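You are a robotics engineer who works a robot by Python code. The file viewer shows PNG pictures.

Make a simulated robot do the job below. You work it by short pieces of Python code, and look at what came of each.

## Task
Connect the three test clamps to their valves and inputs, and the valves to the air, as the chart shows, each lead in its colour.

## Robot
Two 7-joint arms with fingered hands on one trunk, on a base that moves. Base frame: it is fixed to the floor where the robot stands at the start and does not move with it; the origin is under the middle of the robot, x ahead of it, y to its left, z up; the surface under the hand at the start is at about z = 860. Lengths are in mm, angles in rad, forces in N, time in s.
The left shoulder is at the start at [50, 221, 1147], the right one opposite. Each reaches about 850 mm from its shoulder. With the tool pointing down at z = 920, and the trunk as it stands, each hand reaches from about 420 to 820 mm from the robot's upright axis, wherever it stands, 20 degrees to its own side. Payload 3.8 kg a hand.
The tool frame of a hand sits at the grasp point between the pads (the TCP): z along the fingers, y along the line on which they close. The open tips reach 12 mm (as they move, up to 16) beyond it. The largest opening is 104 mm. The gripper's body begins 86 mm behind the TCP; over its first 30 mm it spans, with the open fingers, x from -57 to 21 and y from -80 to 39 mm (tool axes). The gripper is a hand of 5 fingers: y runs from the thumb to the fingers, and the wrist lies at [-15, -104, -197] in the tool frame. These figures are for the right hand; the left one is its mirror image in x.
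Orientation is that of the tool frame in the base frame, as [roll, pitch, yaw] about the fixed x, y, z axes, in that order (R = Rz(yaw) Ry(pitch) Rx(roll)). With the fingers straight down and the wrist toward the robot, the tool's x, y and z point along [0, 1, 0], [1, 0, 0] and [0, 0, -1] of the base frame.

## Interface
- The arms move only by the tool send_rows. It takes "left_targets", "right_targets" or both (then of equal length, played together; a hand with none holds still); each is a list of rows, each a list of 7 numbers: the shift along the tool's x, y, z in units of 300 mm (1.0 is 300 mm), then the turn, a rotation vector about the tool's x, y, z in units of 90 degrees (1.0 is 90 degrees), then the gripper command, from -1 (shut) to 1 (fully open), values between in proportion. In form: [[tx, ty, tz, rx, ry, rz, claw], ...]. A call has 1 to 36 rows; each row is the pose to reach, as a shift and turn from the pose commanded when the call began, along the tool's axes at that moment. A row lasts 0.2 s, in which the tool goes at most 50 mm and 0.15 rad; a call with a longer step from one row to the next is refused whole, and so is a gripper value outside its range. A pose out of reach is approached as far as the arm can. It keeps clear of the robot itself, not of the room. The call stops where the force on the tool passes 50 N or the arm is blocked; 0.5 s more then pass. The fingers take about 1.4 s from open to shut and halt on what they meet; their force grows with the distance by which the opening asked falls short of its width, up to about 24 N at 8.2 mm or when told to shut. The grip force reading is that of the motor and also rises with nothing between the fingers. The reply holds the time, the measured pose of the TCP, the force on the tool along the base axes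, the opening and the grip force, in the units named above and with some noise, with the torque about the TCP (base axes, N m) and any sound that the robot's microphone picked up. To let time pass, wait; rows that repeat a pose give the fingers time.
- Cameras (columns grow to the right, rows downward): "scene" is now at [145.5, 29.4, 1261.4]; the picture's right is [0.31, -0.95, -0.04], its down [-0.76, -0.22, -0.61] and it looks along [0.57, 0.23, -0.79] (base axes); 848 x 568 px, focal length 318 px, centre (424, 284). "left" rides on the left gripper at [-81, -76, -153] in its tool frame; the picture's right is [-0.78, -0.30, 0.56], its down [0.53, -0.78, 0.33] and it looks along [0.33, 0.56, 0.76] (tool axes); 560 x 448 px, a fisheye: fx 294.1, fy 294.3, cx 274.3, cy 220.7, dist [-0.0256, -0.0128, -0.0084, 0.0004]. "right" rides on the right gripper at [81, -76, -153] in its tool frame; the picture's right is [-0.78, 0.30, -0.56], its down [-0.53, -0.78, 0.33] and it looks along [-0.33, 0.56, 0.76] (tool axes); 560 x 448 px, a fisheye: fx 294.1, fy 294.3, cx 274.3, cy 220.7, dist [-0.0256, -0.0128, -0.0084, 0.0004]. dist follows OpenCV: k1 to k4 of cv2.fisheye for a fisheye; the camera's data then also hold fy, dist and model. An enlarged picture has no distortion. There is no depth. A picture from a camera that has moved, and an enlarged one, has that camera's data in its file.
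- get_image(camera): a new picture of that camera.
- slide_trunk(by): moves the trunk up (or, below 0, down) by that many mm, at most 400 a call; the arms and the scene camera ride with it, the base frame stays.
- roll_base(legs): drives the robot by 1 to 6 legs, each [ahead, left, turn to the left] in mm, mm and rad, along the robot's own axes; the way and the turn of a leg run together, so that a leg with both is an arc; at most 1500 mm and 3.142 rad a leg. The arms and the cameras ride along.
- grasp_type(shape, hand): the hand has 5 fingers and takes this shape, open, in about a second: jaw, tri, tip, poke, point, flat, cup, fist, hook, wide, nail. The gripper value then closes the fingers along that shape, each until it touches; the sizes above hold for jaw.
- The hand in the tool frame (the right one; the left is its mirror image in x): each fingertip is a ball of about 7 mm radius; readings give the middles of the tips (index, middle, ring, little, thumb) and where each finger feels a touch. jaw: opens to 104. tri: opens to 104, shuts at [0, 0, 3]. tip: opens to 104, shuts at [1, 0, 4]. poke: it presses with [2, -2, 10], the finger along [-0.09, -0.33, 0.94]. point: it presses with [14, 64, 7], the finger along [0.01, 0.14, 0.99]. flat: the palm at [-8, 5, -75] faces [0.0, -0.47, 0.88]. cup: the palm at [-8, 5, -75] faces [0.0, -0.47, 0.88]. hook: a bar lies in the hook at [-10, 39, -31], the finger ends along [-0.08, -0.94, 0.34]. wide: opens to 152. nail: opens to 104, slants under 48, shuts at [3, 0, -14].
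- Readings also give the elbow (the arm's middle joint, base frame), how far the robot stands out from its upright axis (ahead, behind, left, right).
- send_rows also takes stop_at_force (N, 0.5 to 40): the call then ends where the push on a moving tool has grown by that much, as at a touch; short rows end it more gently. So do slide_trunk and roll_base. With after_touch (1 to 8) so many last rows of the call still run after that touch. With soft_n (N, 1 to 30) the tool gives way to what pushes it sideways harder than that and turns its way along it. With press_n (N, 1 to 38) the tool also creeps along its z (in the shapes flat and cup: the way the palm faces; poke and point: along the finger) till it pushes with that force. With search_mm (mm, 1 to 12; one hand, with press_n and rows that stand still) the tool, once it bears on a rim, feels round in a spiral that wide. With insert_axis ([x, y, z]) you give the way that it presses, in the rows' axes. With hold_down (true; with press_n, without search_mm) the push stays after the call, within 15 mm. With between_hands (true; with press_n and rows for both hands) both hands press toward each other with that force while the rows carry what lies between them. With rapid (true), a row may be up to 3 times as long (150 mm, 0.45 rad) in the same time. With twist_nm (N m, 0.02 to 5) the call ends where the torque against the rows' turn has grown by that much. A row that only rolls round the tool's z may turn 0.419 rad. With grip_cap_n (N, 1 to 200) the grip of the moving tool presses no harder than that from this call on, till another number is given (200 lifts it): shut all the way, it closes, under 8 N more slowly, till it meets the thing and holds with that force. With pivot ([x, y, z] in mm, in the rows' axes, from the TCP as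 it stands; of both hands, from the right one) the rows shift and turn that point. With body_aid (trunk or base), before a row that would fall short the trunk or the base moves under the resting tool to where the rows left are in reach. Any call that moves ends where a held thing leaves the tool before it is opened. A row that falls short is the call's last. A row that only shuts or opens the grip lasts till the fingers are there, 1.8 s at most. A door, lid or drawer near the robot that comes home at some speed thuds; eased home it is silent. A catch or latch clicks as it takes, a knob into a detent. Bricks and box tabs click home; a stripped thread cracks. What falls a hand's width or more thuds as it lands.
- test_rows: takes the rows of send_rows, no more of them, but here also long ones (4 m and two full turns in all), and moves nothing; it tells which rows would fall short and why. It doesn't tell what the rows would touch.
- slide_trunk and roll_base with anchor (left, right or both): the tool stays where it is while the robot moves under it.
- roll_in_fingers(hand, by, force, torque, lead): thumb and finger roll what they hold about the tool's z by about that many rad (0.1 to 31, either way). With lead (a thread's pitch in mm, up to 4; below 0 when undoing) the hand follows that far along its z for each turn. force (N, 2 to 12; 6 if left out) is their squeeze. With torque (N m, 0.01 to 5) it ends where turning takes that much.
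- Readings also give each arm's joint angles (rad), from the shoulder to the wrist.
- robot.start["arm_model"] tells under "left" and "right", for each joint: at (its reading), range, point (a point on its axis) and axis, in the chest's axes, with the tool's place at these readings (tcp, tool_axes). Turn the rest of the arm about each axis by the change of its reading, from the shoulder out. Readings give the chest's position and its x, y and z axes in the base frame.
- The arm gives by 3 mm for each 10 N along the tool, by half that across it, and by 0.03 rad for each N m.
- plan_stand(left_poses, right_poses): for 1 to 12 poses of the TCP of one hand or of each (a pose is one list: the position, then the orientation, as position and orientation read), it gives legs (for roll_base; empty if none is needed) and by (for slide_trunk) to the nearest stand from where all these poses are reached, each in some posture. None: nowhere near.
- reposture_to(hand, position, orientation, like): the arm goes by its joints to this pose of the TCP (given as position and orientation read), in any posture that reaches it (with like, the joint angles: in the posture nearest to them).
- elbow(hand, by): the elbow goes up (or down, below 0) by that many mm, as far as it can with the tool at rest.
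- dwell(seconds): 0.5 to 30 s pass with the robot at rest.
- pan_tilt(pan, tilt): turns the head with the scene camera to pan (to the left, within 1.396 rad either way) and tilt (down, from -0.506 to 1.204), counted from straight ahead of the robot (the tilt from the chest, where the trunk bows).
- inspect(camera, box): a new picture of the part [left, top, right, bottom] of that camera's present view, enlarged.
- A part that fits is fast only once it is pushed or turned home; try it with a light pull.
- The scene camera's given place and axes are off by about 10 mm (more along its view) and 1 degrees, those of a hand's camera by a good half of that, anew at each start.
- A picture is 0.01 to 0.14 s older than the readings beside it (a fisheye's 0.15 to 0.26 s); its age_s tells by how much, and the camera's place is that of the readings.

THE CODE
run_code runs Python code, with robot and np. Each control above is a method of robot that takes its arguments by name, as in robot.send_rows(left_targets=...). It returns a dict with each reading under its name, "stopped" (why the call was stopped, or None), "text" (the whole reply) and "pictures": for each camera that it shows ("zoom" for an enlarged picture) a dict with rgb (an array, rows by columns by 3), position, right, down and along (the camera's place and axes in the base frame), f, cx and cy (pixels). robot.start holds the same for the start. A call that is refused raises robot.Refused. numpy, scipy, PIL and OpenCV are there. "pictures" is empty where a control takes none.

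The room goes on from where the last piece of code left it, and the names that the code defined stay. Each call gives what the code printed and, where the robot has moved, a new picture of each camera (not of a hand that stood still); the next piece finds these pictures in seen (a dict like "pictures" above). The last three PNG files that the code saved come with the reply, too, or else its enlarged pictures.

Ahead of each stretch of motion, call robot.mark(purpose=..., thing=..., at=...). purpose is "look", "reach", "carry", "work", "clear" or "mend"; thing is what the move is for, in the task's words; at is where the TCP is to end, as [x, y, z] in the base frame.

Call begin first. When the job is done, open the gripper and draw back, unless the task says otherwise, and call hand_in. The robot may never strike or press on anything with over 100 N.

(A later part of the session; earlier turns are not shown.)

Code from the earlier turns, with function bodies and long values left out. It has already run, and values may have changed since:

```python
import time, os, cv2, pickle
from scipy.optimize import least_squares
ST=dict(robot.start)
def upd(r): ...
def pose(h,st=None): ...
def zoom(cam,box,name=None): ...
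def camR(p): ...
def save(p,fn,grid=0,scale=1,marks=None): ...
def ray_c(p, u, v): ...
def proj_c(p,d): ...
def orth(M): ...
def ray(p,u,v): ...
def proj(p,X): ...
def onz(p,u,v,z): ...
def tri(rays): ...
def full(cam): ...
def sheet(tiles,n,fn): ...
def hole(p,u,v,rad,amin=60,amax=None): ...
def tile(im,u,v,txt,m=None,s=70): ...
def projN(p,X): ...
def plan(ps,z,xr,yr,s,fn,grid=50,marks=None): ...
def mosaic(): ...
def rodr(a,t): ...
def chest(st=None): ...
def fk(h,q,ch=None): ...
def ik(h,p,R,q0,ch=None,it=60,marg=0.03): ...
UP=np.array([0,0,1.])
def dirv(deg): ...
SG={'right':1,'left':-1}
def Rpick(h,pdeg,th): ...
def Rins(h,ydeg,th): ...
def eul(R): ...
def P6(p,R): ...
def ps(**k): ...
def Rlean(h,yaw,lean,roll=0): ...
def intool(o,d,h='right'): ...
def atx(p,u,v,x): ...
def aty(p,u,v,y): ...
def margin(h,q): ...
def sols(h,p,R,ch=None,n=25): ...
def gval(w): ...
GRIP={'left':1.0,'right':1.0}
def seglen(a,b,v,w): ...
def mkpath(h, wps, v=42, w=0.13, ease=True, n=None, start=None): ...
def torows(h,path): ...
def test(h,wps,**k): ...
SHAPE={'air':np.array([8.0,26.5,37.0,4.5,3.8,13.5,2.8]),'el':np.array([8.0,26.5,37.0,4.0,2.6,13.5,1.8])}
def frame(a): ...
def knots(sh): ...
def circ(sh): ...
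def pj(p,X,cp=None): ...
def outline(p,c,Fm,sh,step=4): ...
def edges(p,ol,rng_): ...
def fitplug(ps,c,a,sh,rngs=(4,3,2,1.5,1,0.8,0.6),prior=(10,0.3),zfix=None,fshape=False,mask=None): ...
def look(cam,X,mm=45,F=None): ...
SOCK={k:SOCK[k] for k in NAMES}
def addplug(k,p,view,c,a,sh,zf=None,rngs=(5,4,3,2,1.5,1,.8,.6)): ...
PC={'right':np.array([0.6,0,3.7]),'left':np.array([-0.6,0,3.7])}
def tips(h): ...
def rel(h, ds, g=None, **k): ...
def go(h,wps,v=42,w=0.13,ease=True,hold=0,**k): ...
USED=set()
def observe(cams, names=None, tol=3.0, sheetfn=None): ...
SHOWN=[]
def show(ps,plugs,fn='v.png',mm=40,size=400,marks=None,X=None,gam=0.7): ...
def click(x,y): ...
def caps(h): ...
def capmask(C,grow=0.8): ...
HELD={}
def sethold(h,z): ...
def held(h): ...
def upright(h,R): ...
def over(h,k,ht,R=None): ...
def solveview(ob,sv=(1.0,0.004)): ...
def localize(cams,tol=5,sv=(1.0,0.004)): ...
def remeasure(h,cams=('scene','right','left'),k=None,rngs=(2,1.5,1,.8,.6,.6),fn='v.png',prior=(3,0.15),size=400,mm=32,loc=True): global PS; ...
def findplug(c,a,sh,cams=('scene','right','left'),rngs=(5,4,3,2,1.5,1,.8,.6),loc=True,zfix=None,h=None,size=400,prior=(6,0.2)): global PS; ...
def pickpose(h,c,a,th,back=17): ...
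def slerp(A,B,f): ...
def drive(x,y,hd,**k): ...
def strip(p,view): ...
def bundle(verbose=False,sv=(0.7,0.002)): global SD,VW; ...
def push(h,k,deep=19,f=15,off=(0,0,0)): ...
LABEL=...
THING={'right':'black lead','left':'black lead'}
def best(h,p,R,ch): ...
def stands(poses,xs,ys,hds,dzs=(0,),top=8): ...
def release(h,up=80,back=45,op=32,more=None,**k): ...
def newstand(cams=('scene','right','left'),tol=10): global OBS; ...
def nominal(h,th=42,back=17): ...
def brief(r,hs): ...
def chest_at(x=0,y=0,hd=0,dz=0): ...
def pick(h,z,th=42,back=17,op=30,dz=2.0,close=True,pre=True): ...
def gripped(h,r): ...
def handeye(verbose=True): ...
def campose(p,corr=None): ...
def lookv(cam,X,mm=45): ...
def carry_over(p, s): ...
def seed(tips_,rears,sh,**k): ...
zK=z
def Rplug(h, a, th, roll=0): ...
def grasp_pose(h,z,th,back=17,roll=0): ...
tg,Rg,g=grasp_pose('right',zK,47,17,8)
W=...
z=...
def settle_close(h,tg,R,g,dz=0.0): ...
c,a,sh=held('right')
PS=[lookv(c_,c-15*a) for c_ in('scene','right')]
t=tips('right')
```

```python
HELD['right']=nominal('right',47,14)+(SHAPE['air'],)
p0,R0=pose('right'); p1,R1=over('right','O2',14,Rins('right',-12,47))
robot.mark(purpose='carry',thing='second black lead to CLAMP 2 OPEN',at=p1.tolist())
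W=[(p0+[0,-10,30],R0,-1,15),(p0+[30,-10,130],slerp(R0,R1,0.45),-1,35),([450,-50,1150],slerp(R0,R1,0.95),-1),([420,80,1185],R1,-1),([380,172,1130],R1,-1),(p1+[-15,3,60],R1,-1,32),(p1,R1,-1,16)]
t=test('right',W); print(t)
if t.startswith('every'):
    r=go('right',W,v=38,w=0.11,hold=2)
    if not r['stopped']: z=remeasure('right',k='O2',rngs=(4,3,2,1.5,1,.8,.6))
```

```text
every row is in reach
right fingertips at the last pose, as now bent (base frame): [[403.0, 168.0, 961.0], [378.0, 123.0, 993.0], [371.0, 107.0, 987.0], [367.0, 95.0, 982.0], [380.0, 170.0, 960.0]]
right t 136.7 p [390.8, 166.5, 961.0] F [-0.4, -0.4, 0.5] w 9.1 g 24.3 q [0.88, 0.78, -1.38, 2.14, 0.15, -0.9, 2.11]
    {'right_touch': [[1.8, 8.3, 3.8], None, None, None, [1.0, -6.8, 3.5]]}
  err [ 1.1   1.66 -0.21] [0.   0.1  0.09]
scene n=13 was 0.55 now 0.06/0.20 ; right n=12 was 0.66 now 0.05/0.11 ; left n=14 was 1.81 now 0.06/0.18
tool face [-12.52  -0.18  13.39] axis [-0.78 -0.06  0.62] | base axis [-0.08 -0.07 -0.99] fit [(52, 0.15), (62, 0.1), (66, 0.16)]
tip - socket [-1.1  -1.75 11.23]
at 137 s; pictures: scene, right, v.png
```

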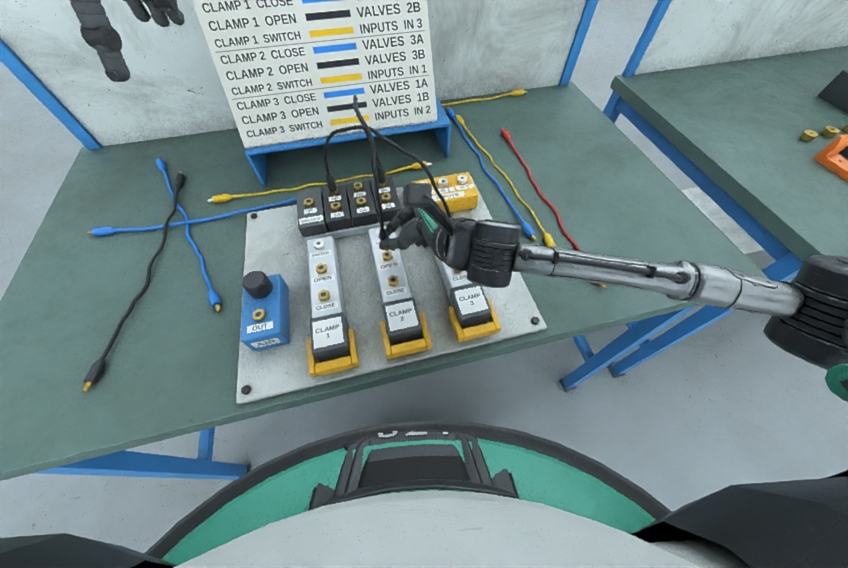

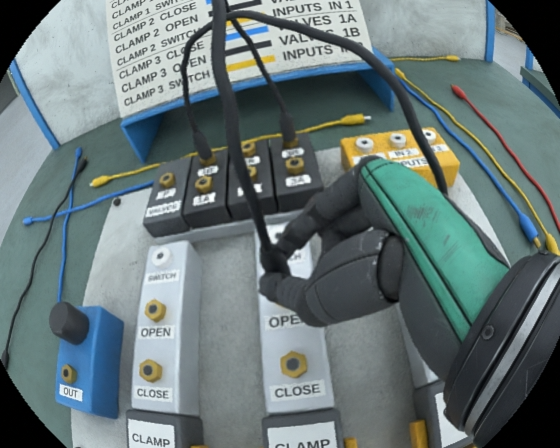

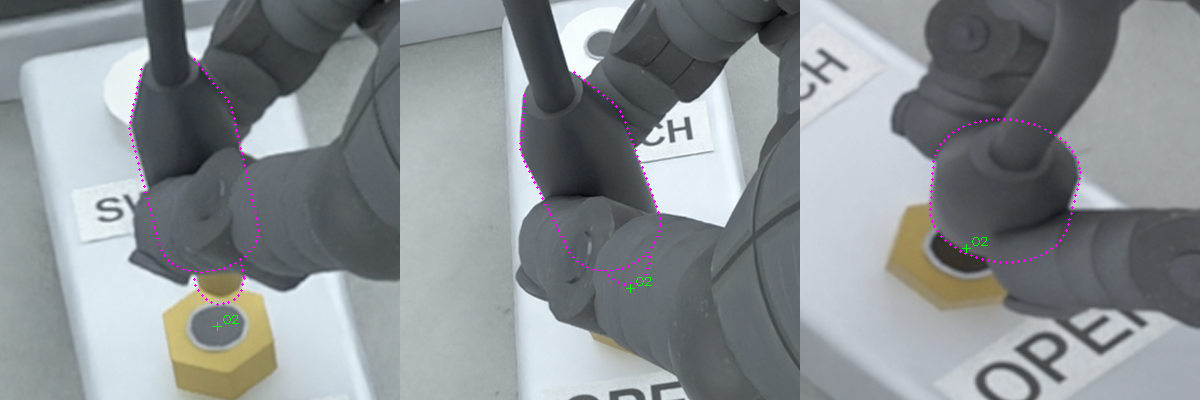

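```python
def score(ps,z,mask):
    s=0
    for p in ps:
        cp=campose(p); sc=p['f']/((z[0]-cp[0])@cp[1][:,2]); Fm=frame(z[1]); ol=outline(p,z[0],Fm,z[2],step=max(2,sc*0.7))
        if mask is not None and len(ol): ol=ol[~mask(p,ol,z[0],Fm,z[2])]
        if len(ol)<3: continue
        e,w=edges(p,ol,max(0.8*sc,2.5)); d=np.abs(((e-ol[:,3:5])*ol[:,5:7]).sum(1))/sc; s+=((w*np.exp(-(d/0.3)**2)-0.25)*(1+ol[:,7])).sum()
    return s
def multifit(ps,c,a,sh,mask=None,n=8,sp=2.0,sa=0.07,prior=(4,0.2),zfix=None):
    out=[]; r_=np.random.default_rng(1)
    for i in range(n):
        a2=a+(r_.normal(size=3)*sa if i else 0); a2=a2/np.linalg.norm(a2); c2=c-15*a+15*a2+(r_.normal(size=3)*sp*0.5+a*r_.normal()*sp if i else 0)
        try: z=fitplug(ps,c2,a2,sh,rngs=(3,2,1.2,.8,.6) if i%2==0 else (1.5,1,.8,.6),mask=mask,prior=prior,zfix=zfix); out.append((score(ps,z,mask),z))
        except Exception as e: pass
    out.sort(key=lambda o:-o[0]); b=out[0][1]
    print('scores',[(round(s),round(float(np.linalg.norm(z[0]+13*z[1]-b[0]-13*b[1])),1)) for s,z in out[:5]])
    return b
def remeasure(h,cams=('scene','right','left'),k=None,fn='v.png',size=400,mm=32,loc=True,n=8,**kw):
    global PS
    kw.pop('rngs',None)
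    if loc: localize(cams)
    c,a,sh=held(h); PS=[p for p in [lookv(c_,c-8*a) for c_ in cams] if p is not None]
    z=multifit(PS,c,a,sh,mask=capmask(caps(h)),n=n,**kw); sethold(h,z); tip=z[0]+sh[5]*z[1]
    print('tool face',HELD[h][0],'axis',HELD[h][1],'| base axis',z[1],'fit',z[3])
    if k: print('tip - socket',tip-SOCK[k])
    show(PS,[z[:3]],fn=fn,X=z[0]-8*z[1],size=size,mm=mm,marks={k:SOCK[k]} if k else None); return z
t0=time.time(); z=remeasure('right',k='O2',loc=False,n=12); print(time.time()-t0)
```

```text
scores [(73, 0.0), (72, 0.1), (71, 0.2), (70, 0.4), (70, 0.2)]
tool face [-12.65  -0.3   13.41] axis [-0.79 -0.07  0.61] | base axis [-0.08 -0.07 -0.99] fit [(52, 0.14), (63, 0.08), (63, 0.19)]
tip - socket [-1.33 -1.83 11.13]
55.964553356170654
at 137 s; pictures: v.png
```

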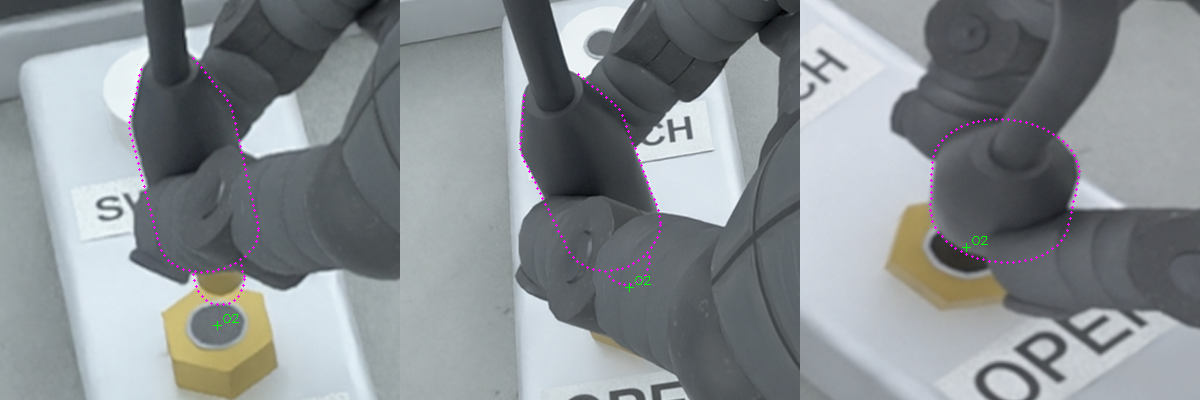

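```python
def byeye(h,rears,tips_,k=None,w0=1.0,Ls=(0,)):
    c0,a0,sh=held(h); Rs=[click(*q) for q in rears]; Ts=[click(*q) for q in tips_]; Fm=frame(a0)
    def un(x): a=Fm@np.r_[x[3:5],1]; return c0+x[:3],a/np.linalg.norm(a)
    def f(x):
        c,a=un(x); return np.concatenate([np.cross(c-37*a-o,d)/0.3 for o,d in Rs]+[np.cross(c+13*a-o,d)/0.3 for o,d in Ts]+[(c-15*a-(c0-15*a0))/w0,x[3:5]/0.06])
    s=least_squares(f,np.zeros(5)); c,a=un(s.x); sethold(h,(c,a,sh)); print('tool',HELD[h][:2],'axis',a,'res',np.abs(s.fun[:-5]).max()*0.3)
    if k: print('tip - socket',c+13*a-SOCK[k])
    show([q[0] for q in SHOWN],[(c,a,sh)],X=c-8*a,size=400,mm=32,marks={k:SOCK[k]} if k else None)
byeye('right',[(167,72),(554,96),(1024,158)],[(219,280)],'O2')
```

```text
tool (array([-11.88,   0.16,  13.07]), array([-0.77,  0.  ,  0.64])) axis [-0.01 -0.06 -1.  ] res 0.3079014968734342
tip - socket [ 0.09 -1.45 11.87]
at 137 s; pictures: v.png
```

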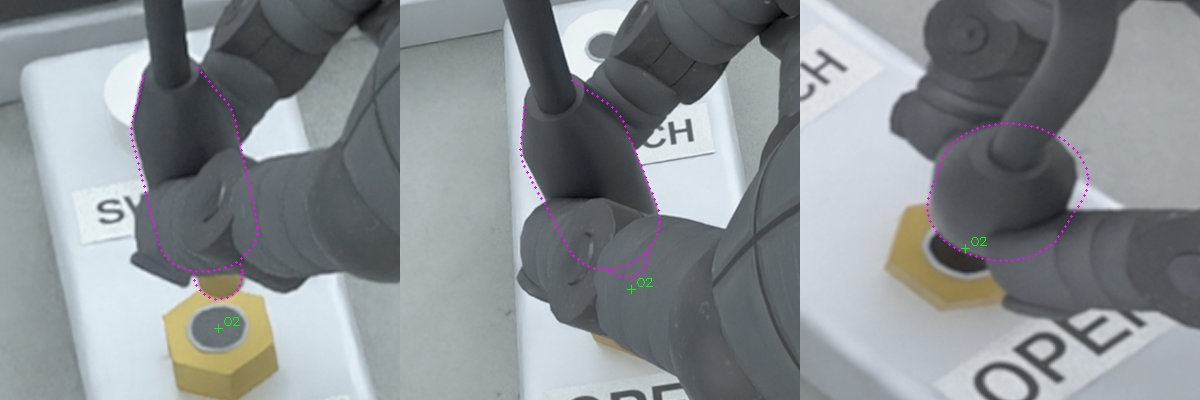

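```python
def push(h,k,deep=20.5,f=19,off=(0,0,0)):
    c,a,sh=held(h); ht=(c+sh[5]*a-SOCK[k])[2]
    p1,R1=over(h,k,0); p1=p1+np.array(off,float)
    robot.mark(purpose='work',thing=THING[h]+' into '+LABEL[k],at=(p1-[0,0,13]).tolist())
    hs=[x for x in (12,9,6.5,4.5,2.8) if x<ht-1]+[1.3,0,-1.5,-3.3,-5.5]
    r=upd(robot.send_rows(**{h+'_targets':torows(h,[(p1+[0,0,d],R1,-1) for d in hs])},stop_at_force=4.5)); brief(r,[h])
    c,a,sh=held(h); e=c+sh[5]*a-SOCK[k]; print('  tip-socket by reading',e)
    if r['stopped'] or r[h+'_ft_force'][2]>3.5: print('ON RIM?'); return r
    r=rel(h,[[0,0,-d] for d in (2.5,5,7.5,9.5,11.5,13.3,deep-5.5)],stop_at_force=f)
    c,a,sh=held(h); print('  tip-socket by reading',c+sh[5]*a-SOCK[k],'HEARD',r.get('heard'))
    if r.get('heard') and 'snap' in r['heard']: USED.add(k)
    return r
r=push('right','O2')
z=remeasure('right',k='O2',n=2)
```

```text
right t 139.0 p [388.8, 165.8, 945.6] F [0.2, 0.2, 2.1] w 9.1 g 24.3 q [0.83, 0.78, -1.38, 2.1, 0.05, -0.81, 2.18]
    {'right_touch': [[2.0, 8.9, 4.4], None, None, None, [1.2, -6.9, 3.4]]}
  tip-socket by reading [-1.57 -0.51 -3.45]
right t 140.8 p [390.0, 164.5, 937.9] F [1.4, -1.4, 13.9] w 9.6 g 23.4 q [0.8, 0.78, -1.38, 2.08, 0.01, -0.78, 2.19]
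    {'right_touch': [[2.1, 8.5, 3.5], None, None, None, [4.5, -6.3, 2.7]]}
  tip-socket by reading [ -0.05  -1.6  -11.12] HEARD None
scene n=13 was 0.59 now 0.07/0.13 ; right n=11 was 1.13 now 0.05/0.16 ; left n=14 was 1.79 now 0.07/0.12
scores [(40, 0.0), (27, 1.0)]
tool face [-7.12  1.24 11.9 ] axis [-0.74  0.    0.67] | base axis [ 0.02  0.04 -1.  ] fit [(56, 0.15), (58, 0.16), (50, 0.17)]
tip - socket [ 1.55  0.73 -6.68]
at 141 s; pictures: scene, right, v.png
```

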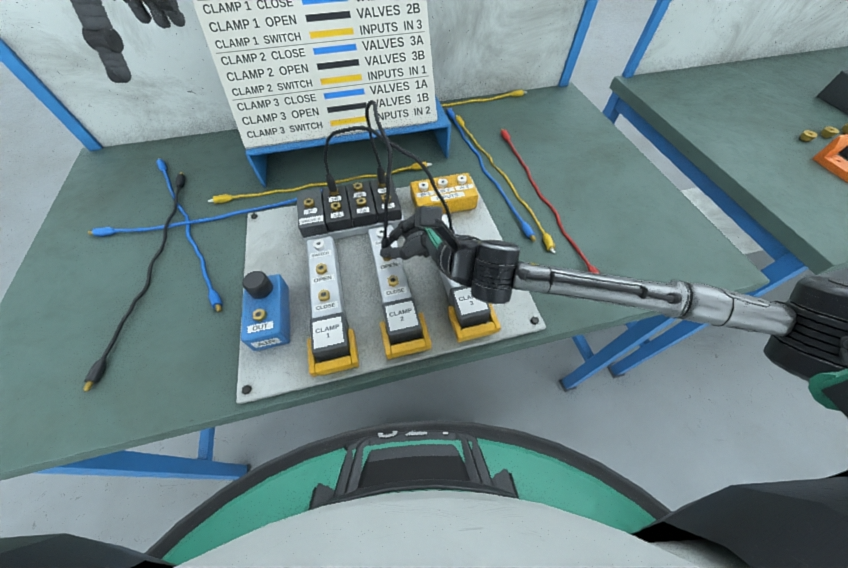

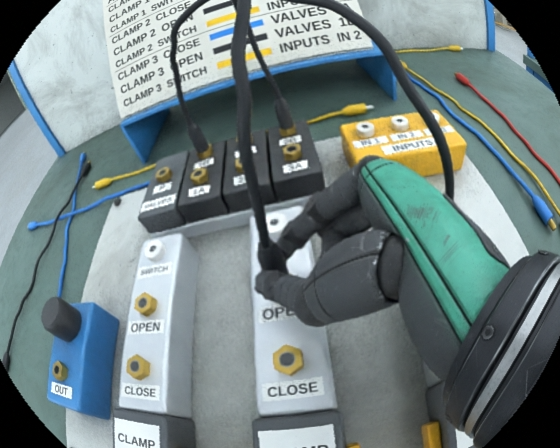

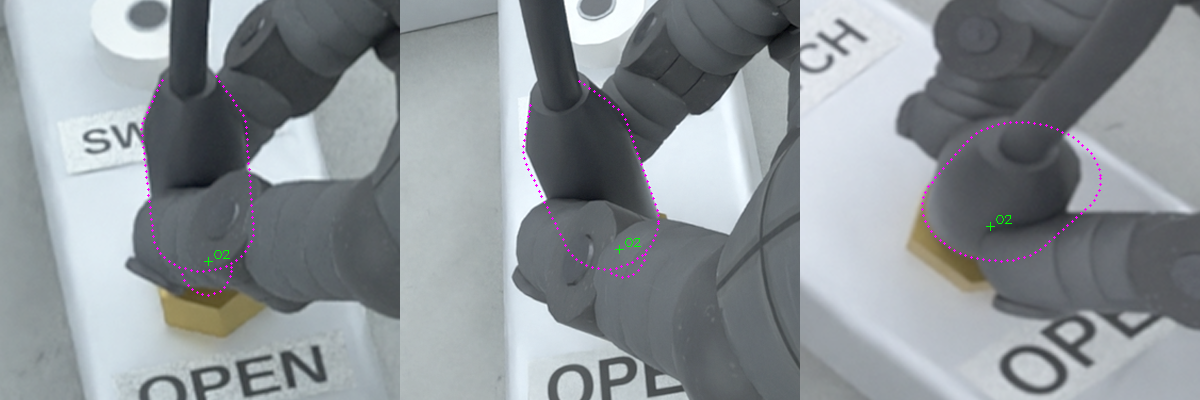

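```python
r=rel('right',[[0,0,-d] for d in (1.2,2.4,3.6,4.8,6)],stop_at_force=8); print(r.get('heard'))
```

```text
right t 142.2 p [390.6, 166.2, 936.3] F [-0.3, -2.5, 19.3] w 10.2 g 23.8 q [0.79, 0.78, -1.38, 2.07, -0.0, -0.77, 2.19]
    {'right_touch': [[2.4, 8.5, 4.2], None, None, None, [4.8, -6.9, 2.4]]}
None
at 142 s; pictures: scene
```

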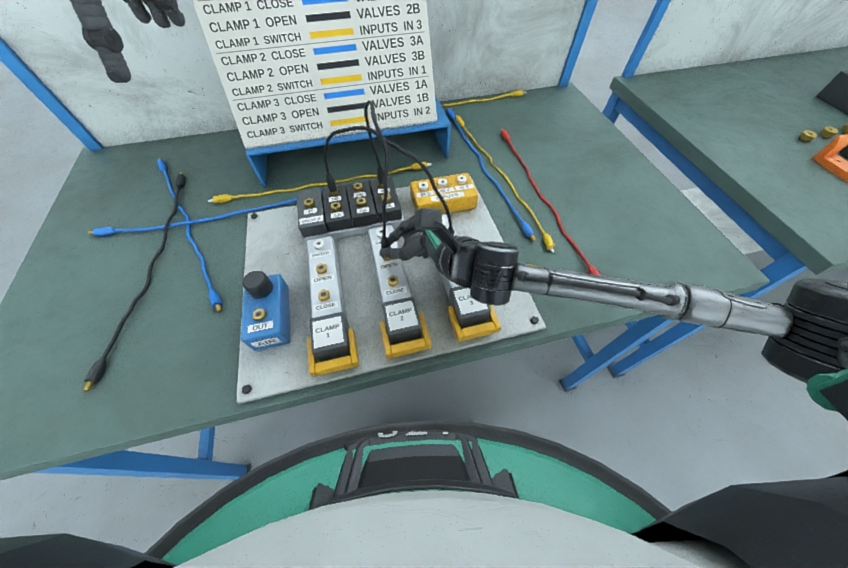

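```python
print(ST['right_ft_torque'],ST['right_ft_force'],ST['right_fingertips'])
localize(['scene','right','left'])
S=SOCK['O2']; PS=[lookv(c_,S+[0,0,15],mm=70) for c_ in('scene','right','left')]
show(PS,[(S.copy(),-UP,SHAPE['air'])],X=S+[0,0,15],size=500,mm=45,marks={'r0':S+[0,0,37],'r5':S+[0,0,42]})
```

```text
[0.03, -0.1, 0.01] [-0.3, -2.5, 19.3] [[1.3, 12.0, 3.9], [-7.7, -1.6, -57.7], [-25.2, -5.1, -65.6], [-37.0, -5.3, -71.4], [5.2, -10.5, 2.9]]
scene n=12 was 0.58 now 0.07/0.21 ; right n=11 was 1.26 now 0.06/0.08 ; left n=14 was 0.84 now 0.05/0.11
at 142 s; pictures: v.png
```

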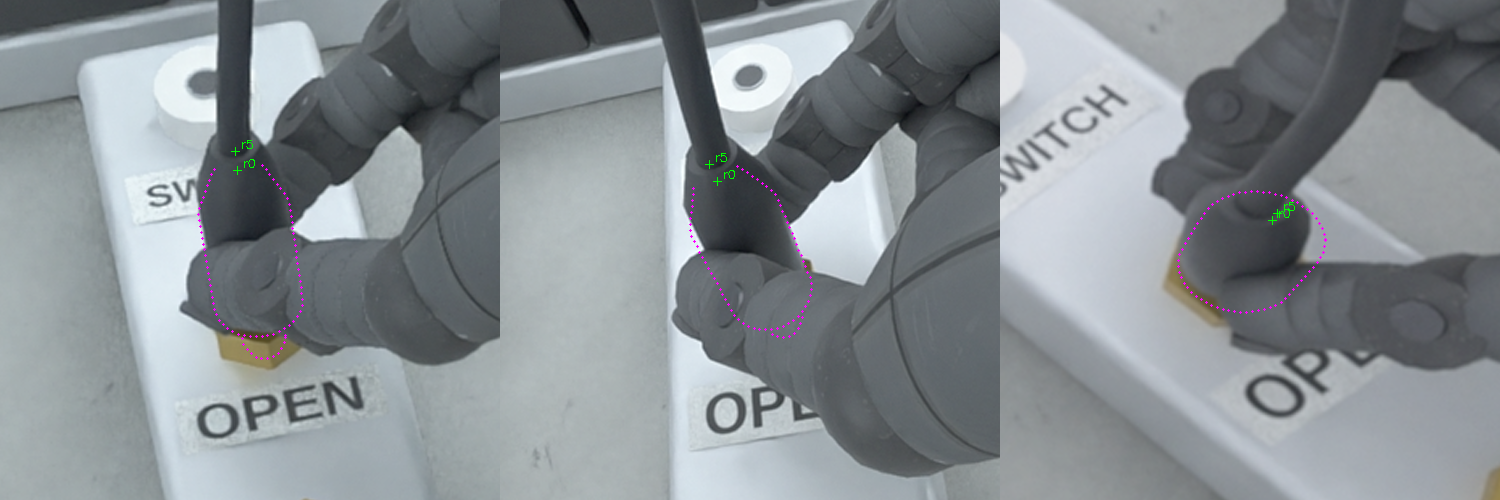

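```python
r=rel('right',[[-0.8,0,0],[-1.6,-0.2,0],[-2.3,-0.3,-0.3],[-2.6,-0.3,-1],[-2.6,-0.3,-1.8]],stop_at_force=9); print(r.get('heard'),ST['right_ft_torque'],ST['right_fingertips'])
localize(['scene','right','left'])
PS=[lookv(c_,S+[0,0,15],mm=70) for c_ in('scene','right','left')]
show(PS,[(S.copy(),-UP,SHAPE['air'])],X=S+[0,0,15],size=400,mm=36,marks={'r0':S+[0,0,37]})
```

```text
right t 143.5 p [388.6, 164.8, 931.4] F [2.7, -2.6, 17.0] w 10.3 g 24.0 q [0.78, 0.78, -1.38, 2.07, -0.02, -0.77, 2.2]
    {'right_touch': [[1.2, 8.5, 3.7], None, None, None, [4.3, -6.4, 1.4]], 'heard': 'snap'}
snap [0.01, -0.16, -0.04] [[1.3, 12.0, 3.9], [-7.7, -1.6, -57.7], [-25.2, -5.1, -65.6], [-37.0, -5.3, -71.4], [5.2, -10.5, 2.9]]
scene n=12 was 0.48 now 0.06/0.17 ; right n=11 was 1.54 now 0.06/0.25 ; left n=14 was 1.16 now 0.10/0.24
at 144 s; pictures: scene, right, v.png
```

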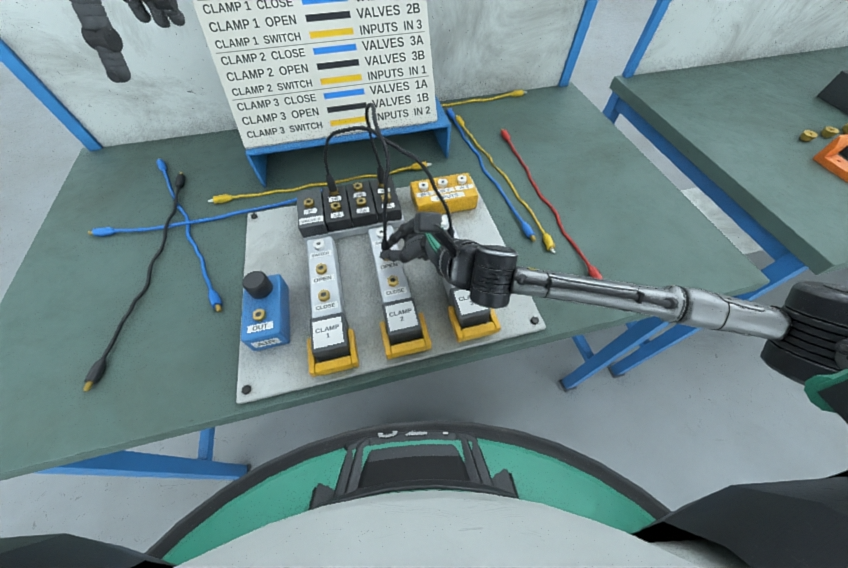

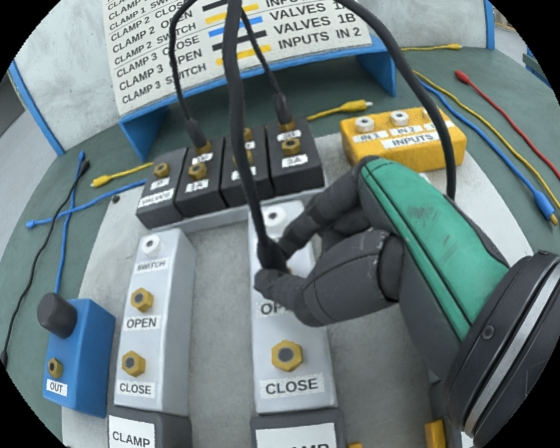

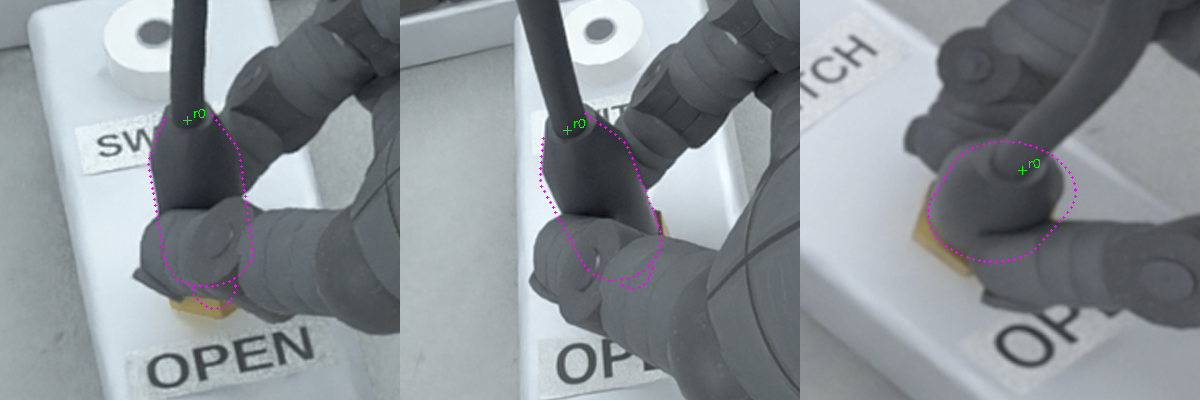

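```python
USED.add('O2')
def release(h,up=80,back=45,op=31,more=None,side=0,**k):
    p0,R0=pose(h); y=R0[:,1]*[1,1,0]; y/=np.linalg.norm(y); hh=SG[h]*np.cross(UP,y)
    un=np.array([0,0,np.clip(ST[h+'_ft_force'][2]*0.62,0,13)]); g0=GRIP[h]
    W=[(p0-un*0.15,R0,g0,max(un[2]*0.15,0.01)),(p0,R0,gval(op),0.01)]
    # unload, open, slide off, rise (all as shifts from the commanded pose)
    P=[(p0+un*0.5,R0,g0),(p0+un*0.9,R0,g0),(p0+un*0.9,R0,gval(op))]
    GRIP[h]=gval(op)
    W=[(p0-26*hh+[0,0,12],R0,gval(op),14),(p0-back*hh+side*y+[0,0,up],R0,gval(op),33)]+(more or [])
    P+=[(p+un,R,g) for p,R,g in mkpath(h,W,**{a:b for a,b in k.items() if a in('v','w')})]; P+=[P[-1]]*k.get('hold',0)
    robot.mark(purpose='clear',thing=THING[h],at=[float(x) for x in W[-1][0]])
    assert len(P)<=36
    r=upd(robot.send_rows(**{h+'_targets':torows(h,P)})); GRIP[h]=P[-1][2]; brief(r,[h]); return r
zB=findplug(SOCK['B1n']+10*dirv(195),dirv(195),SHAPE['air'],cams=('scene','right'),loc=False)
tg,Rg,g=pickpose('right',zB[0],zB[1],50)
for ch in [(-46,131,0,100),(0,131,0,100),(20,131,0,100),(10,131,10,100),(10,160,5,100),(0,131,0,60),(-20,160,10,100)]:
    print(ch,[(lambda b:(round(float(b[0]),2),None if b[1] is None else b[1].round(1).tolist()))(best(h,p,R,chest_at(*ch))) for h,p,R in [('right',tg,Rg),('right',SOCK['C2']+[0,0,20],Rins('right',0,50))]])
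r=release('right',up=100,back=40,side=-35,more=[(np.array([380,-60,1090.]),Rins('right',-35,20),gval(30))])
```

```text
face [ 460.71 -123.56  866.43] axis [-0.97 -0.24  0.  ] deg -166.2 [(169, 0.01), (237, 0.01)]
(-46, 131, 0, 100) [(-1.0, None), (0.32, [0.5, 0.9, -1.1, 2.2, 0.3, -0.6, 1.7])]
(0, 131, 0, 100) [(0.2, [1.5, 0.2, -2.2, 0.8, 1.6, -1.8, 1.7]), (0.19, [0.6, 1.0, -1.3, 2.3, 0.0, -0.7, 2.0])]
(20, 131, 0, 100) [(0.2, [1.5, 0.2, -2.2, 1.0, 1.6, -1.8, 1.8]), (0.14, [1.5, 0.8, -2.3, 2.4, -0.3, -0.8, 2.8])]
(10, 131, 10, 100) [(0.2, [1.6, 0.5, -2.2, 1.2, 1.5, -1.8, 1.9]), (0.07, [1.6, 1.0, -2.4, 2.4, -0.4, -0.9, 2.9])]
(10, 160, 5, 100) [(0.2, [1.5, 0.4, -2.2, 1.1, 1.5, -1.8, 1.8]), (0.09, [1.5, 1.1, -2.3, 2.4, -0.4, -0.7, 2.8])]
(0, 131, 0, 60) [(0.2, [1.7, 0.2, -2.4, 1.0, 1.7, -1.8, 1.8]), (0.06, [0.7, 1.0, -1.3, 2.5, 0.1, -0.8, 2.0])]
(-20, 160, 10, 100) [(0.2, [1.5, 0.5, -2.2, 1.0, 1.5, -1.8, 1.8]), (0.11, [1.6, 1.2, -2.3, 2.4, -0.4, -0.7, 2.8])]
right t 147.7 p [383.9, -57.5, 1093.6] F [-1.6, 0.0, 0.5] w 31.1 g 0.0 q [1.26, 1.2, -1.13, 2.41, 0.88, -1.56, 1.84]
at 148 s; pictures: scene, right, v.png
```

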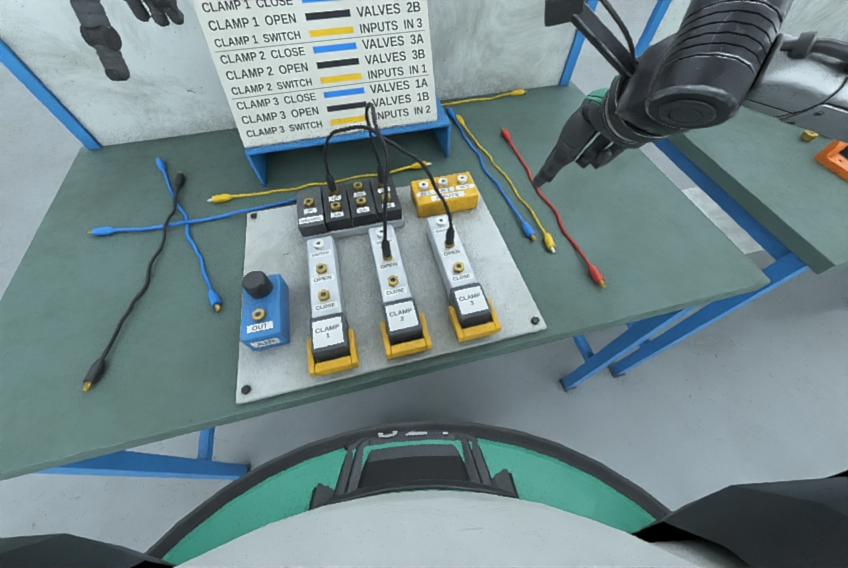

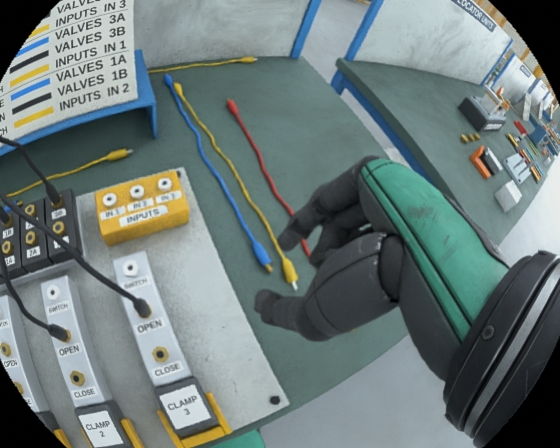

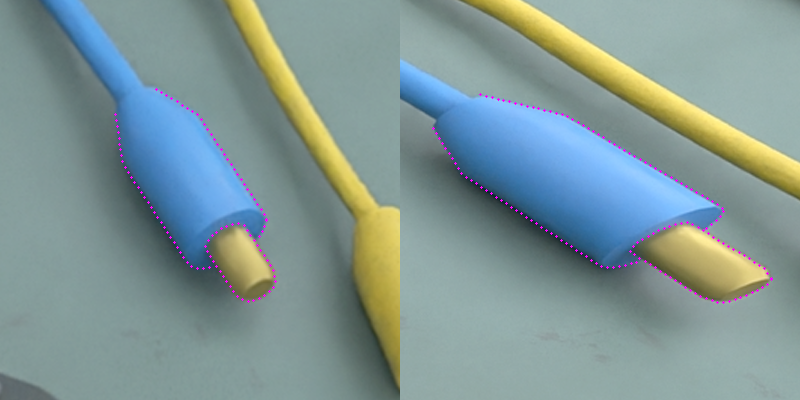

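```python
THING['right']='blue lead'
robot.mark(purpose='reach',thing='blue lead, near plug',at=tg.tolist())
r=drive(-4,131,0); newstand()
zB=findplug(zB[0],zB[1],SHAPE['air'],cams=('scene','right'),rngs=(3,2,1.5,1,.8,.6))
tg,Rg,g=grasp_pose('right',(zB[0],zB[1]*[1,1,0]),49,18); print('cam body',tg+Rg@[88,-91,-162])
W=[(tg+[-10,-10,110],Rg,gval(26)),(tg+[0,0,40],Rg,gval(26),30),(tg+[0,0,11],Rg,gval(26),13)]
t=test('right',W+[(tg,Rg)]); print(t)
if t.startswith('every'):
    r=go('right',W,hold=2)
    z=findplug(zB[0],zB[1],SHAPE['air'],cams=('scene','right'),rngs=(3,2,1.5,1,.8,.6),h='right')
```

```text
base [-3.7, 133.3, 0.001] took 1.7 None None
[('scene', 15), ('right', 10), ('left', 14)]
scene [ 0.21  9.29 -6.86] [-0.59  0.21  0.35]
left [2.65 2.05 8.43] [-0.26 -0.27  0.27]
right [-3.43  5.33  1.92] [-0.03 -0.1  -0.34]
O2 [387.46 169.56 918.15] plug z 865.357196287791 stands {0: [2.38, 0.54, 0.02], 1: [2.21, -2.47, -0.03], 2: [2.52, 0.16, 0.02], 3: [2.09, -0.62, -0.0], 4: [2.9, -0.29, 0.04], 5: [-0.0, 0.0, -0.0]}
scene n=15 was 1.19 now 0.05/0.13 ; right n=9 was 0.51 now 0.04/0.06
face [ 457.41 -122.87  865.74] axis [-0.97 -0.24  0.  ] deg -166.1 [(171, 0.01), (126, 0.02)]
cam body [622.6   11.72 933.46]
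every row is in reach
right fingertips at the last pose, as now bent (base frame): [[480.0, -140.0, 865.0], [499.0, -108.0, 909.0], [492.0, -107.0, 926.0], [488.0, -107.0, 939.0], [470.0, -96.0, 866.0]]
right t 153.0 p [478.8, -118.2, 880.2] F [-0.4, -0.2, -0.5] w 27.5 g 0.0 q [1.46, 0.18, -2.13, 0.76, 1.45, -1.87, 1.67]
  err [ 2.   -0.12  0.27] [0.05 0.1  0.38]
scene n=15 was 1.57 now 0.08/0.21 ; right n=0
face [ 456.87 -122.64  866.68] axis [-0.98 -0.18  0.02] deg -169.7 [(134, 0.16), (80, 0.2)]
at 153 s; pictures: scene, right, left, v.png
```

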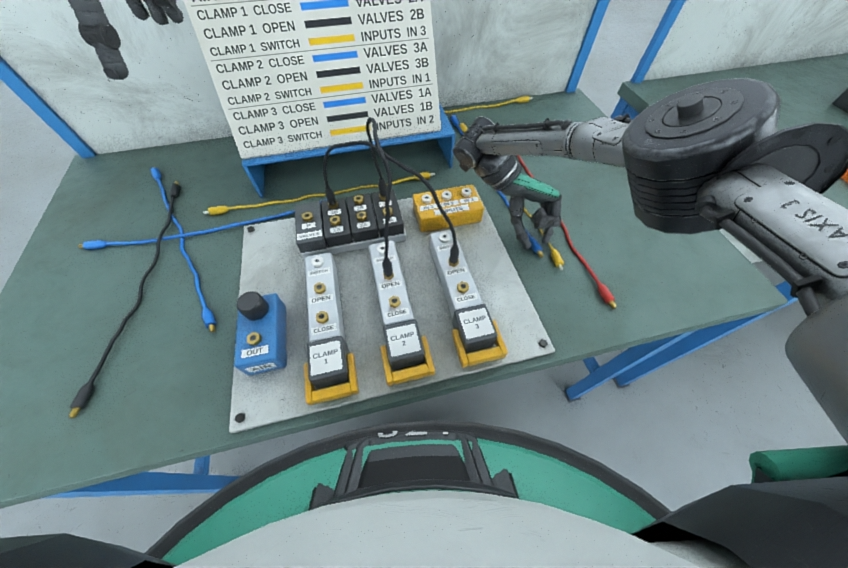

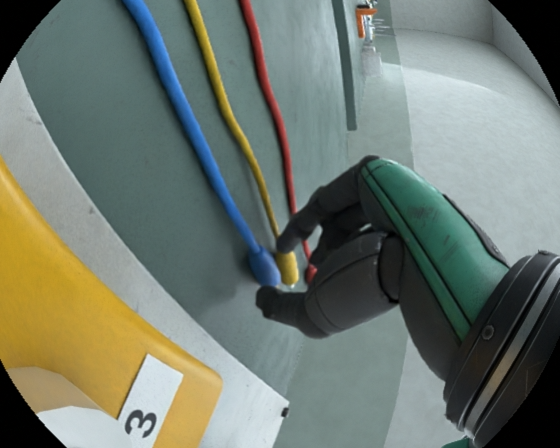

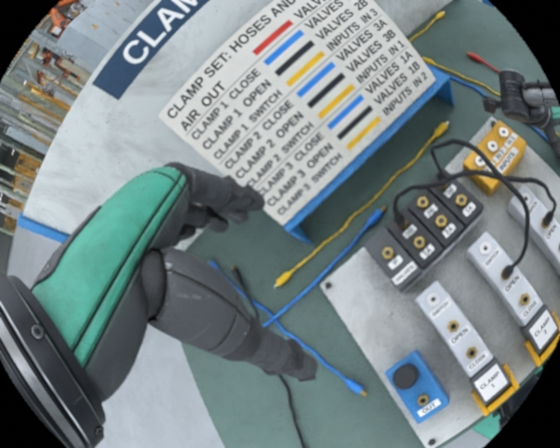

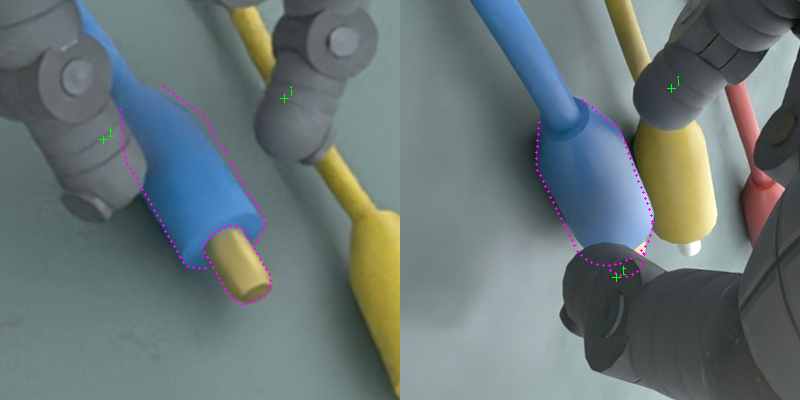

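```python
r=settle_close('right',tg,Rg,g,dz=1.8)
HELD['right']=nominal('right',49,16)+(SHAPE['air'],)
c,a,sh=held('right'); PS=[lookv(c_,c-15*a) for c_ in('scene','right')]
t=tips('right'); show(PS,[(c,a,sh)],size=400,mm=35,marks={'i':t[0],'t':t[1]},gam=0.7)
```

```text
right t 154.8 p [475.4, -117.3, 870.3] F [-0.2, 0.6, 1.2] w 27.3 g 0.0 q [1.44, 0.17, -2.12, 0.74, 1.44, -1.86, 1.68]
   STOPPED: stopped in row 6 (right hand): the force on the tool changed by as much as was asked; the commanded pose now lies on the row's line, as far along as the tool got {'right_touch': [None, None, None, None, [3.0, -23.8, 12.1]]}
  tips-g [-2.2   0.99  1.54]
right t 156.0 p [473.9, -117.5, 871.0] F [-1.7, -1.8, 4.5] w 12.3 g 14.7 q [1.44, 0.16, -2.12, 0.74, 1.44, -1.86, 1.68]
    {'right_touch': [[1.0, 8.0, 4.7], None, None, None, [-0.1, -7.6, 3.0]]}
  gripped False [1.3, 10.7, 4.8] [0.2, -13.4, 2.2]
at 156 s; pictures: scene, right, v.png
```

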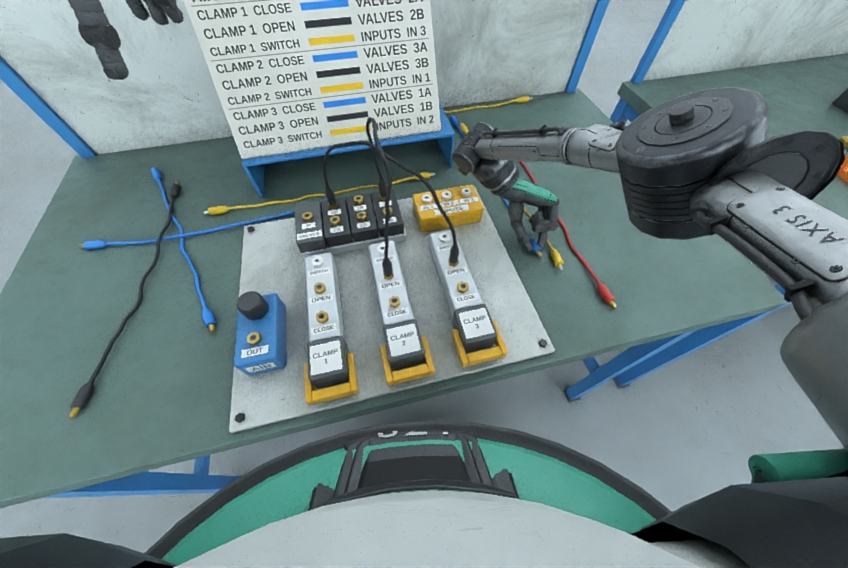

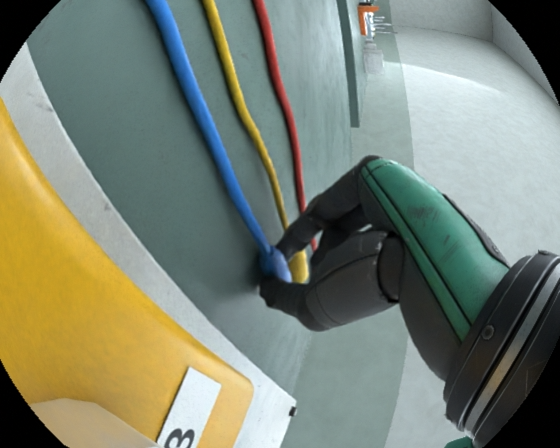

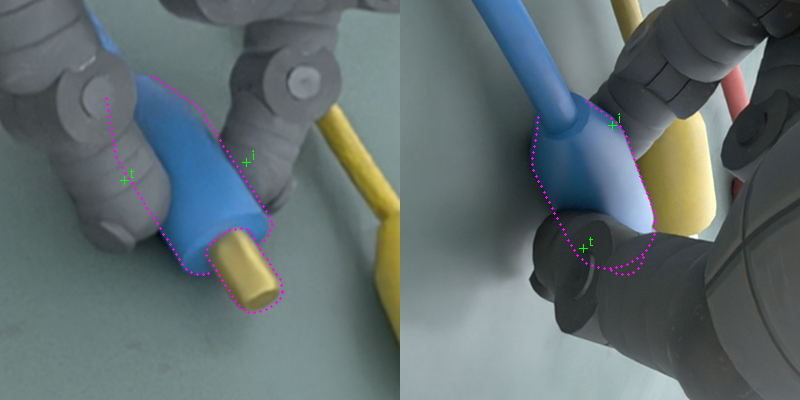

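```python
r=rel('right',[[0,0,0]]*3,g=-1); print(gripped('right',r),ST['right_fingertips'][0],ST['right_fingertips'][4])
```

```text
right t 157.3 p [474.0, -117.2, 870.8] F [0.4, 0.1, 1.1] w 11.9 g 14.4 q [1.44, 0.16, -2.12, 0.74, 1.44, -1.86, 1.68]
    {'right_touch': [[1.7, 8.8, 4.2], None, None, None, [0.6, -9.2, 2.5]]}
False [1.1, 12.4, 3.6] [0.2, -13.4, 2.2]
at 157 s; pictures: scene
```

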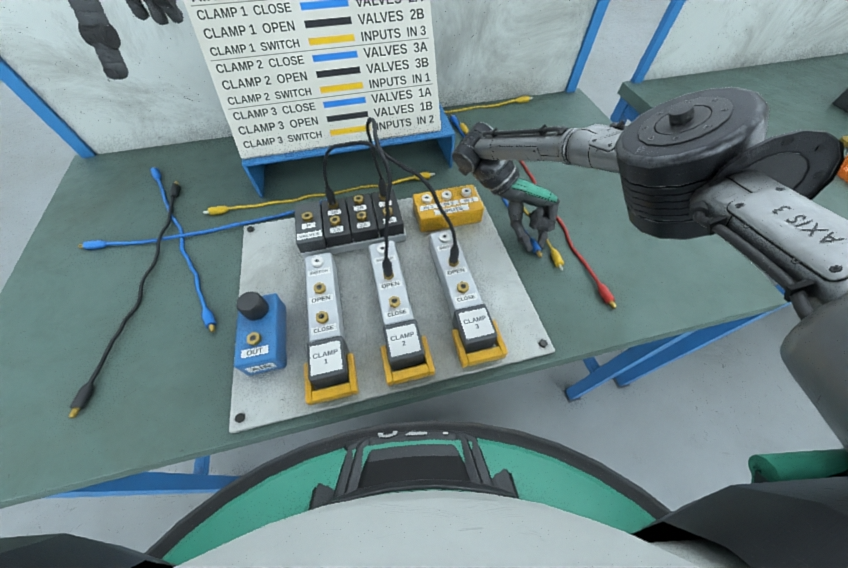

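```python
r=rel('right',[[0,0,0],[0,0,0.8],[0,0,0.8],[0,0,0.8],[0,0,0.8]],g=[gval(22),gval(22),gval(22),-1,-1]); print(gripped('right',r),ST['right_fingertips'][0],ST['right_fingertips'][4])
```

```text
right t 160.1 p [474.0, -117.0, 871.5] F [0.3, 0.5, 1.0] w 15.4 g 24.0 q [1.44, 0.17, -2.12, 0.74, 1.44, -1.86, 1.68]
    {'right_touch': [[1.7, 7.3, 3.8], None, None, None, [0.4, -7.3, 2.4]]}
False [1.8, 10.9, 3.2] [-0.8, -13.0, 0.7]
at 160 s; pictures: scene, right
```

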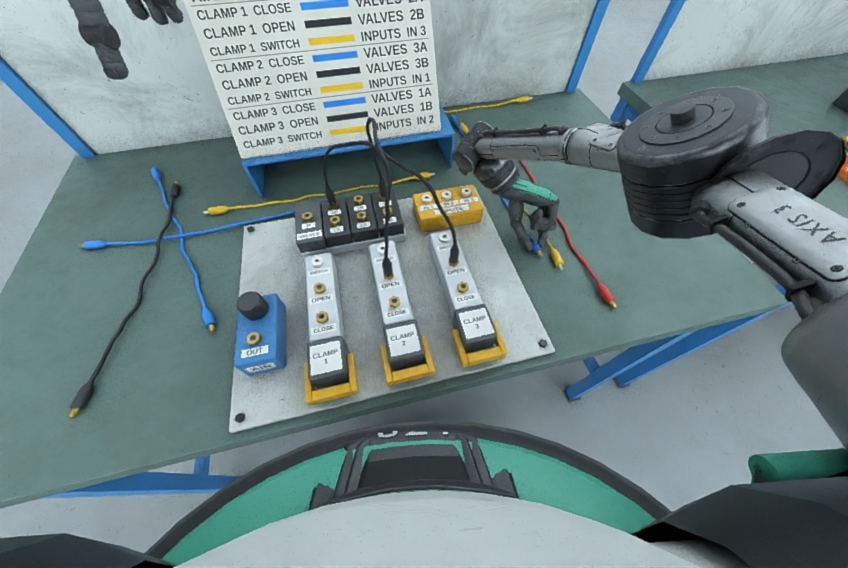

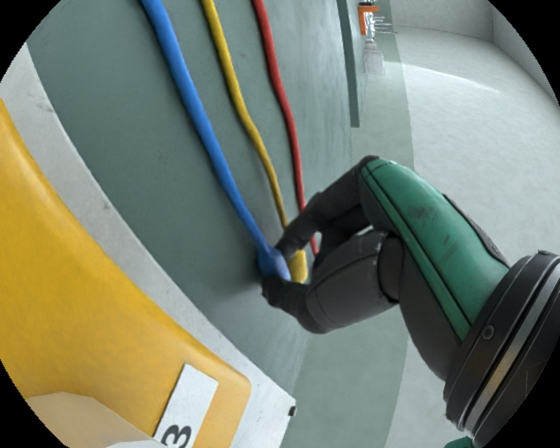

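```python
def gripped(h,r):
    t=r.get(h+'_touch'); f=np.array(r[h+'_fingertips']); w=f[0,1]-f[4,1]
    return bool(t and t[0] and t[4] and 21<w<27 and r[h+'_grip_force']>18)
HELD['right']=nominal('right',49,16)+(SHAPE['air'],)
p0,R0=pose('right'); p1,R1=over('right','3A',14,Rins('right',18,49))
robot.mark(purpose='carry',thing='blue lead to VALVES 3A',at=p1.tolist())
W=[(p0+[-3,-3,30],R0,-1,15),(p0+[-70,-25,90],slerp(R0,R1,0.25),-1,30),([335,-160,1000],slerp(R0,R1,0.6),-1,32),([470,-90,1050],slerp(R0,R1,0.95),-1),(p1+[25,-100,55],R1,-1),(p1+[5,-20,20],R1,-1,25),(p1,R1,-1,12)]
t=test('right',W); print(t)
if t.startswith('every'):
    r=go('right',W,v=38,w=0.12,hold=2)
    if not r['stopped']: z=remeasure('right',k='3A',n=3)
```

```text
every row is in reach
right fingertips at the last pose, as now bent (base frame): [[542.0, 174.0, 968.0], [543.0, 120.0, 998.0], [546.0, 104.0, 991.0], [549.0, 93.0, 986.0], [520.0, 163.0, 968.0]]
right t 161.5 p [464.5, -123.7, 913.1] F [1.3, 0.3, -0.1] w 2.0 g 0.1 q [1.58, 0.37, -2.07, 1.12, 1.43, -1.88, 1.78]
   STOPPED: stopped in row 5 (right hand): the held thing left the tool; the commanded pose is now the measured one {'heard': 'thud'}
  err [ -66.25 -291.41  -54.99] [-82.95  45.89 -69.47]
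at 162 s; pictures: scene, right
```

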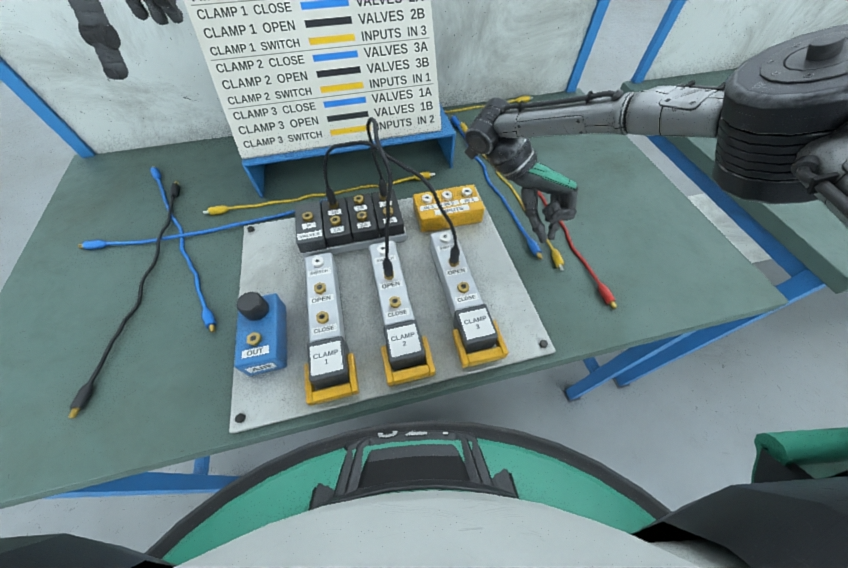

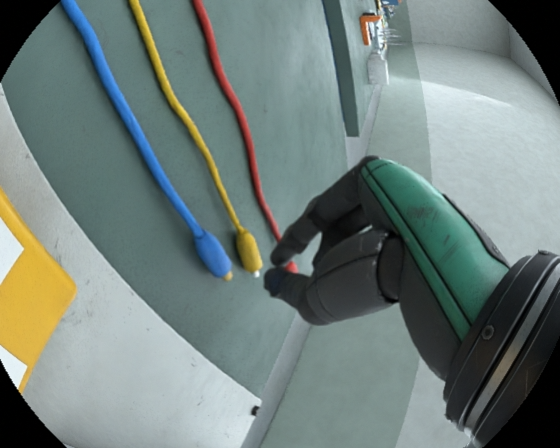

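```python
zB=findplug(zB[0],zB[1],SHAPE['air'],cams=('scene','right'),rngs=(6,4,3,2,1.5,1,.8,.6),h='right',zfix=865.6)
localize(['left']); p=lookv('left',SOCK['IN3']); p2=lookv('scene',SOCK['IN3'])
for th in (40,42):
    tg,Rg,g=grasp_pose('right',(zB[0],zB[1]*[1,1,0]),th,17); print(th,'cam body',tg+Rg@[88,-91,-162],'lens',tg+Rg@[81,-80,-147],best('right',tg,Rg,chest())[:2])
u=dirv(10.4);v=dirv(100.4); I3=SOCK['IN3']
show([p2,p],[],X=I3,fn='w.png',mm=50,marks={'a':I3+20*u-22*v-[0,0,10],'b':I3-45*u-22*v-[0,0,10]}); print(I3+20*u-22*v)
```

```text
scene n=15 was 1.64 now 0.09/0.17 ; right n=0
face [ 454.05 -119.85  864.75] axis [-0.97 -0.23 -0.01] deg -166.5 [(170, 0.05), (69, 0.32)]
left n=0
40 cam body [627.45  15.27 904.3 ] lens [614.47   0.85 900.03] (-1, None)
42 cam body [626.    14.92 910.67] lens [613.17   0.54 905.84] (-1, None)
[606.46  -8.15 916.15]
at 162 s; pictures: v.png, w.png
```

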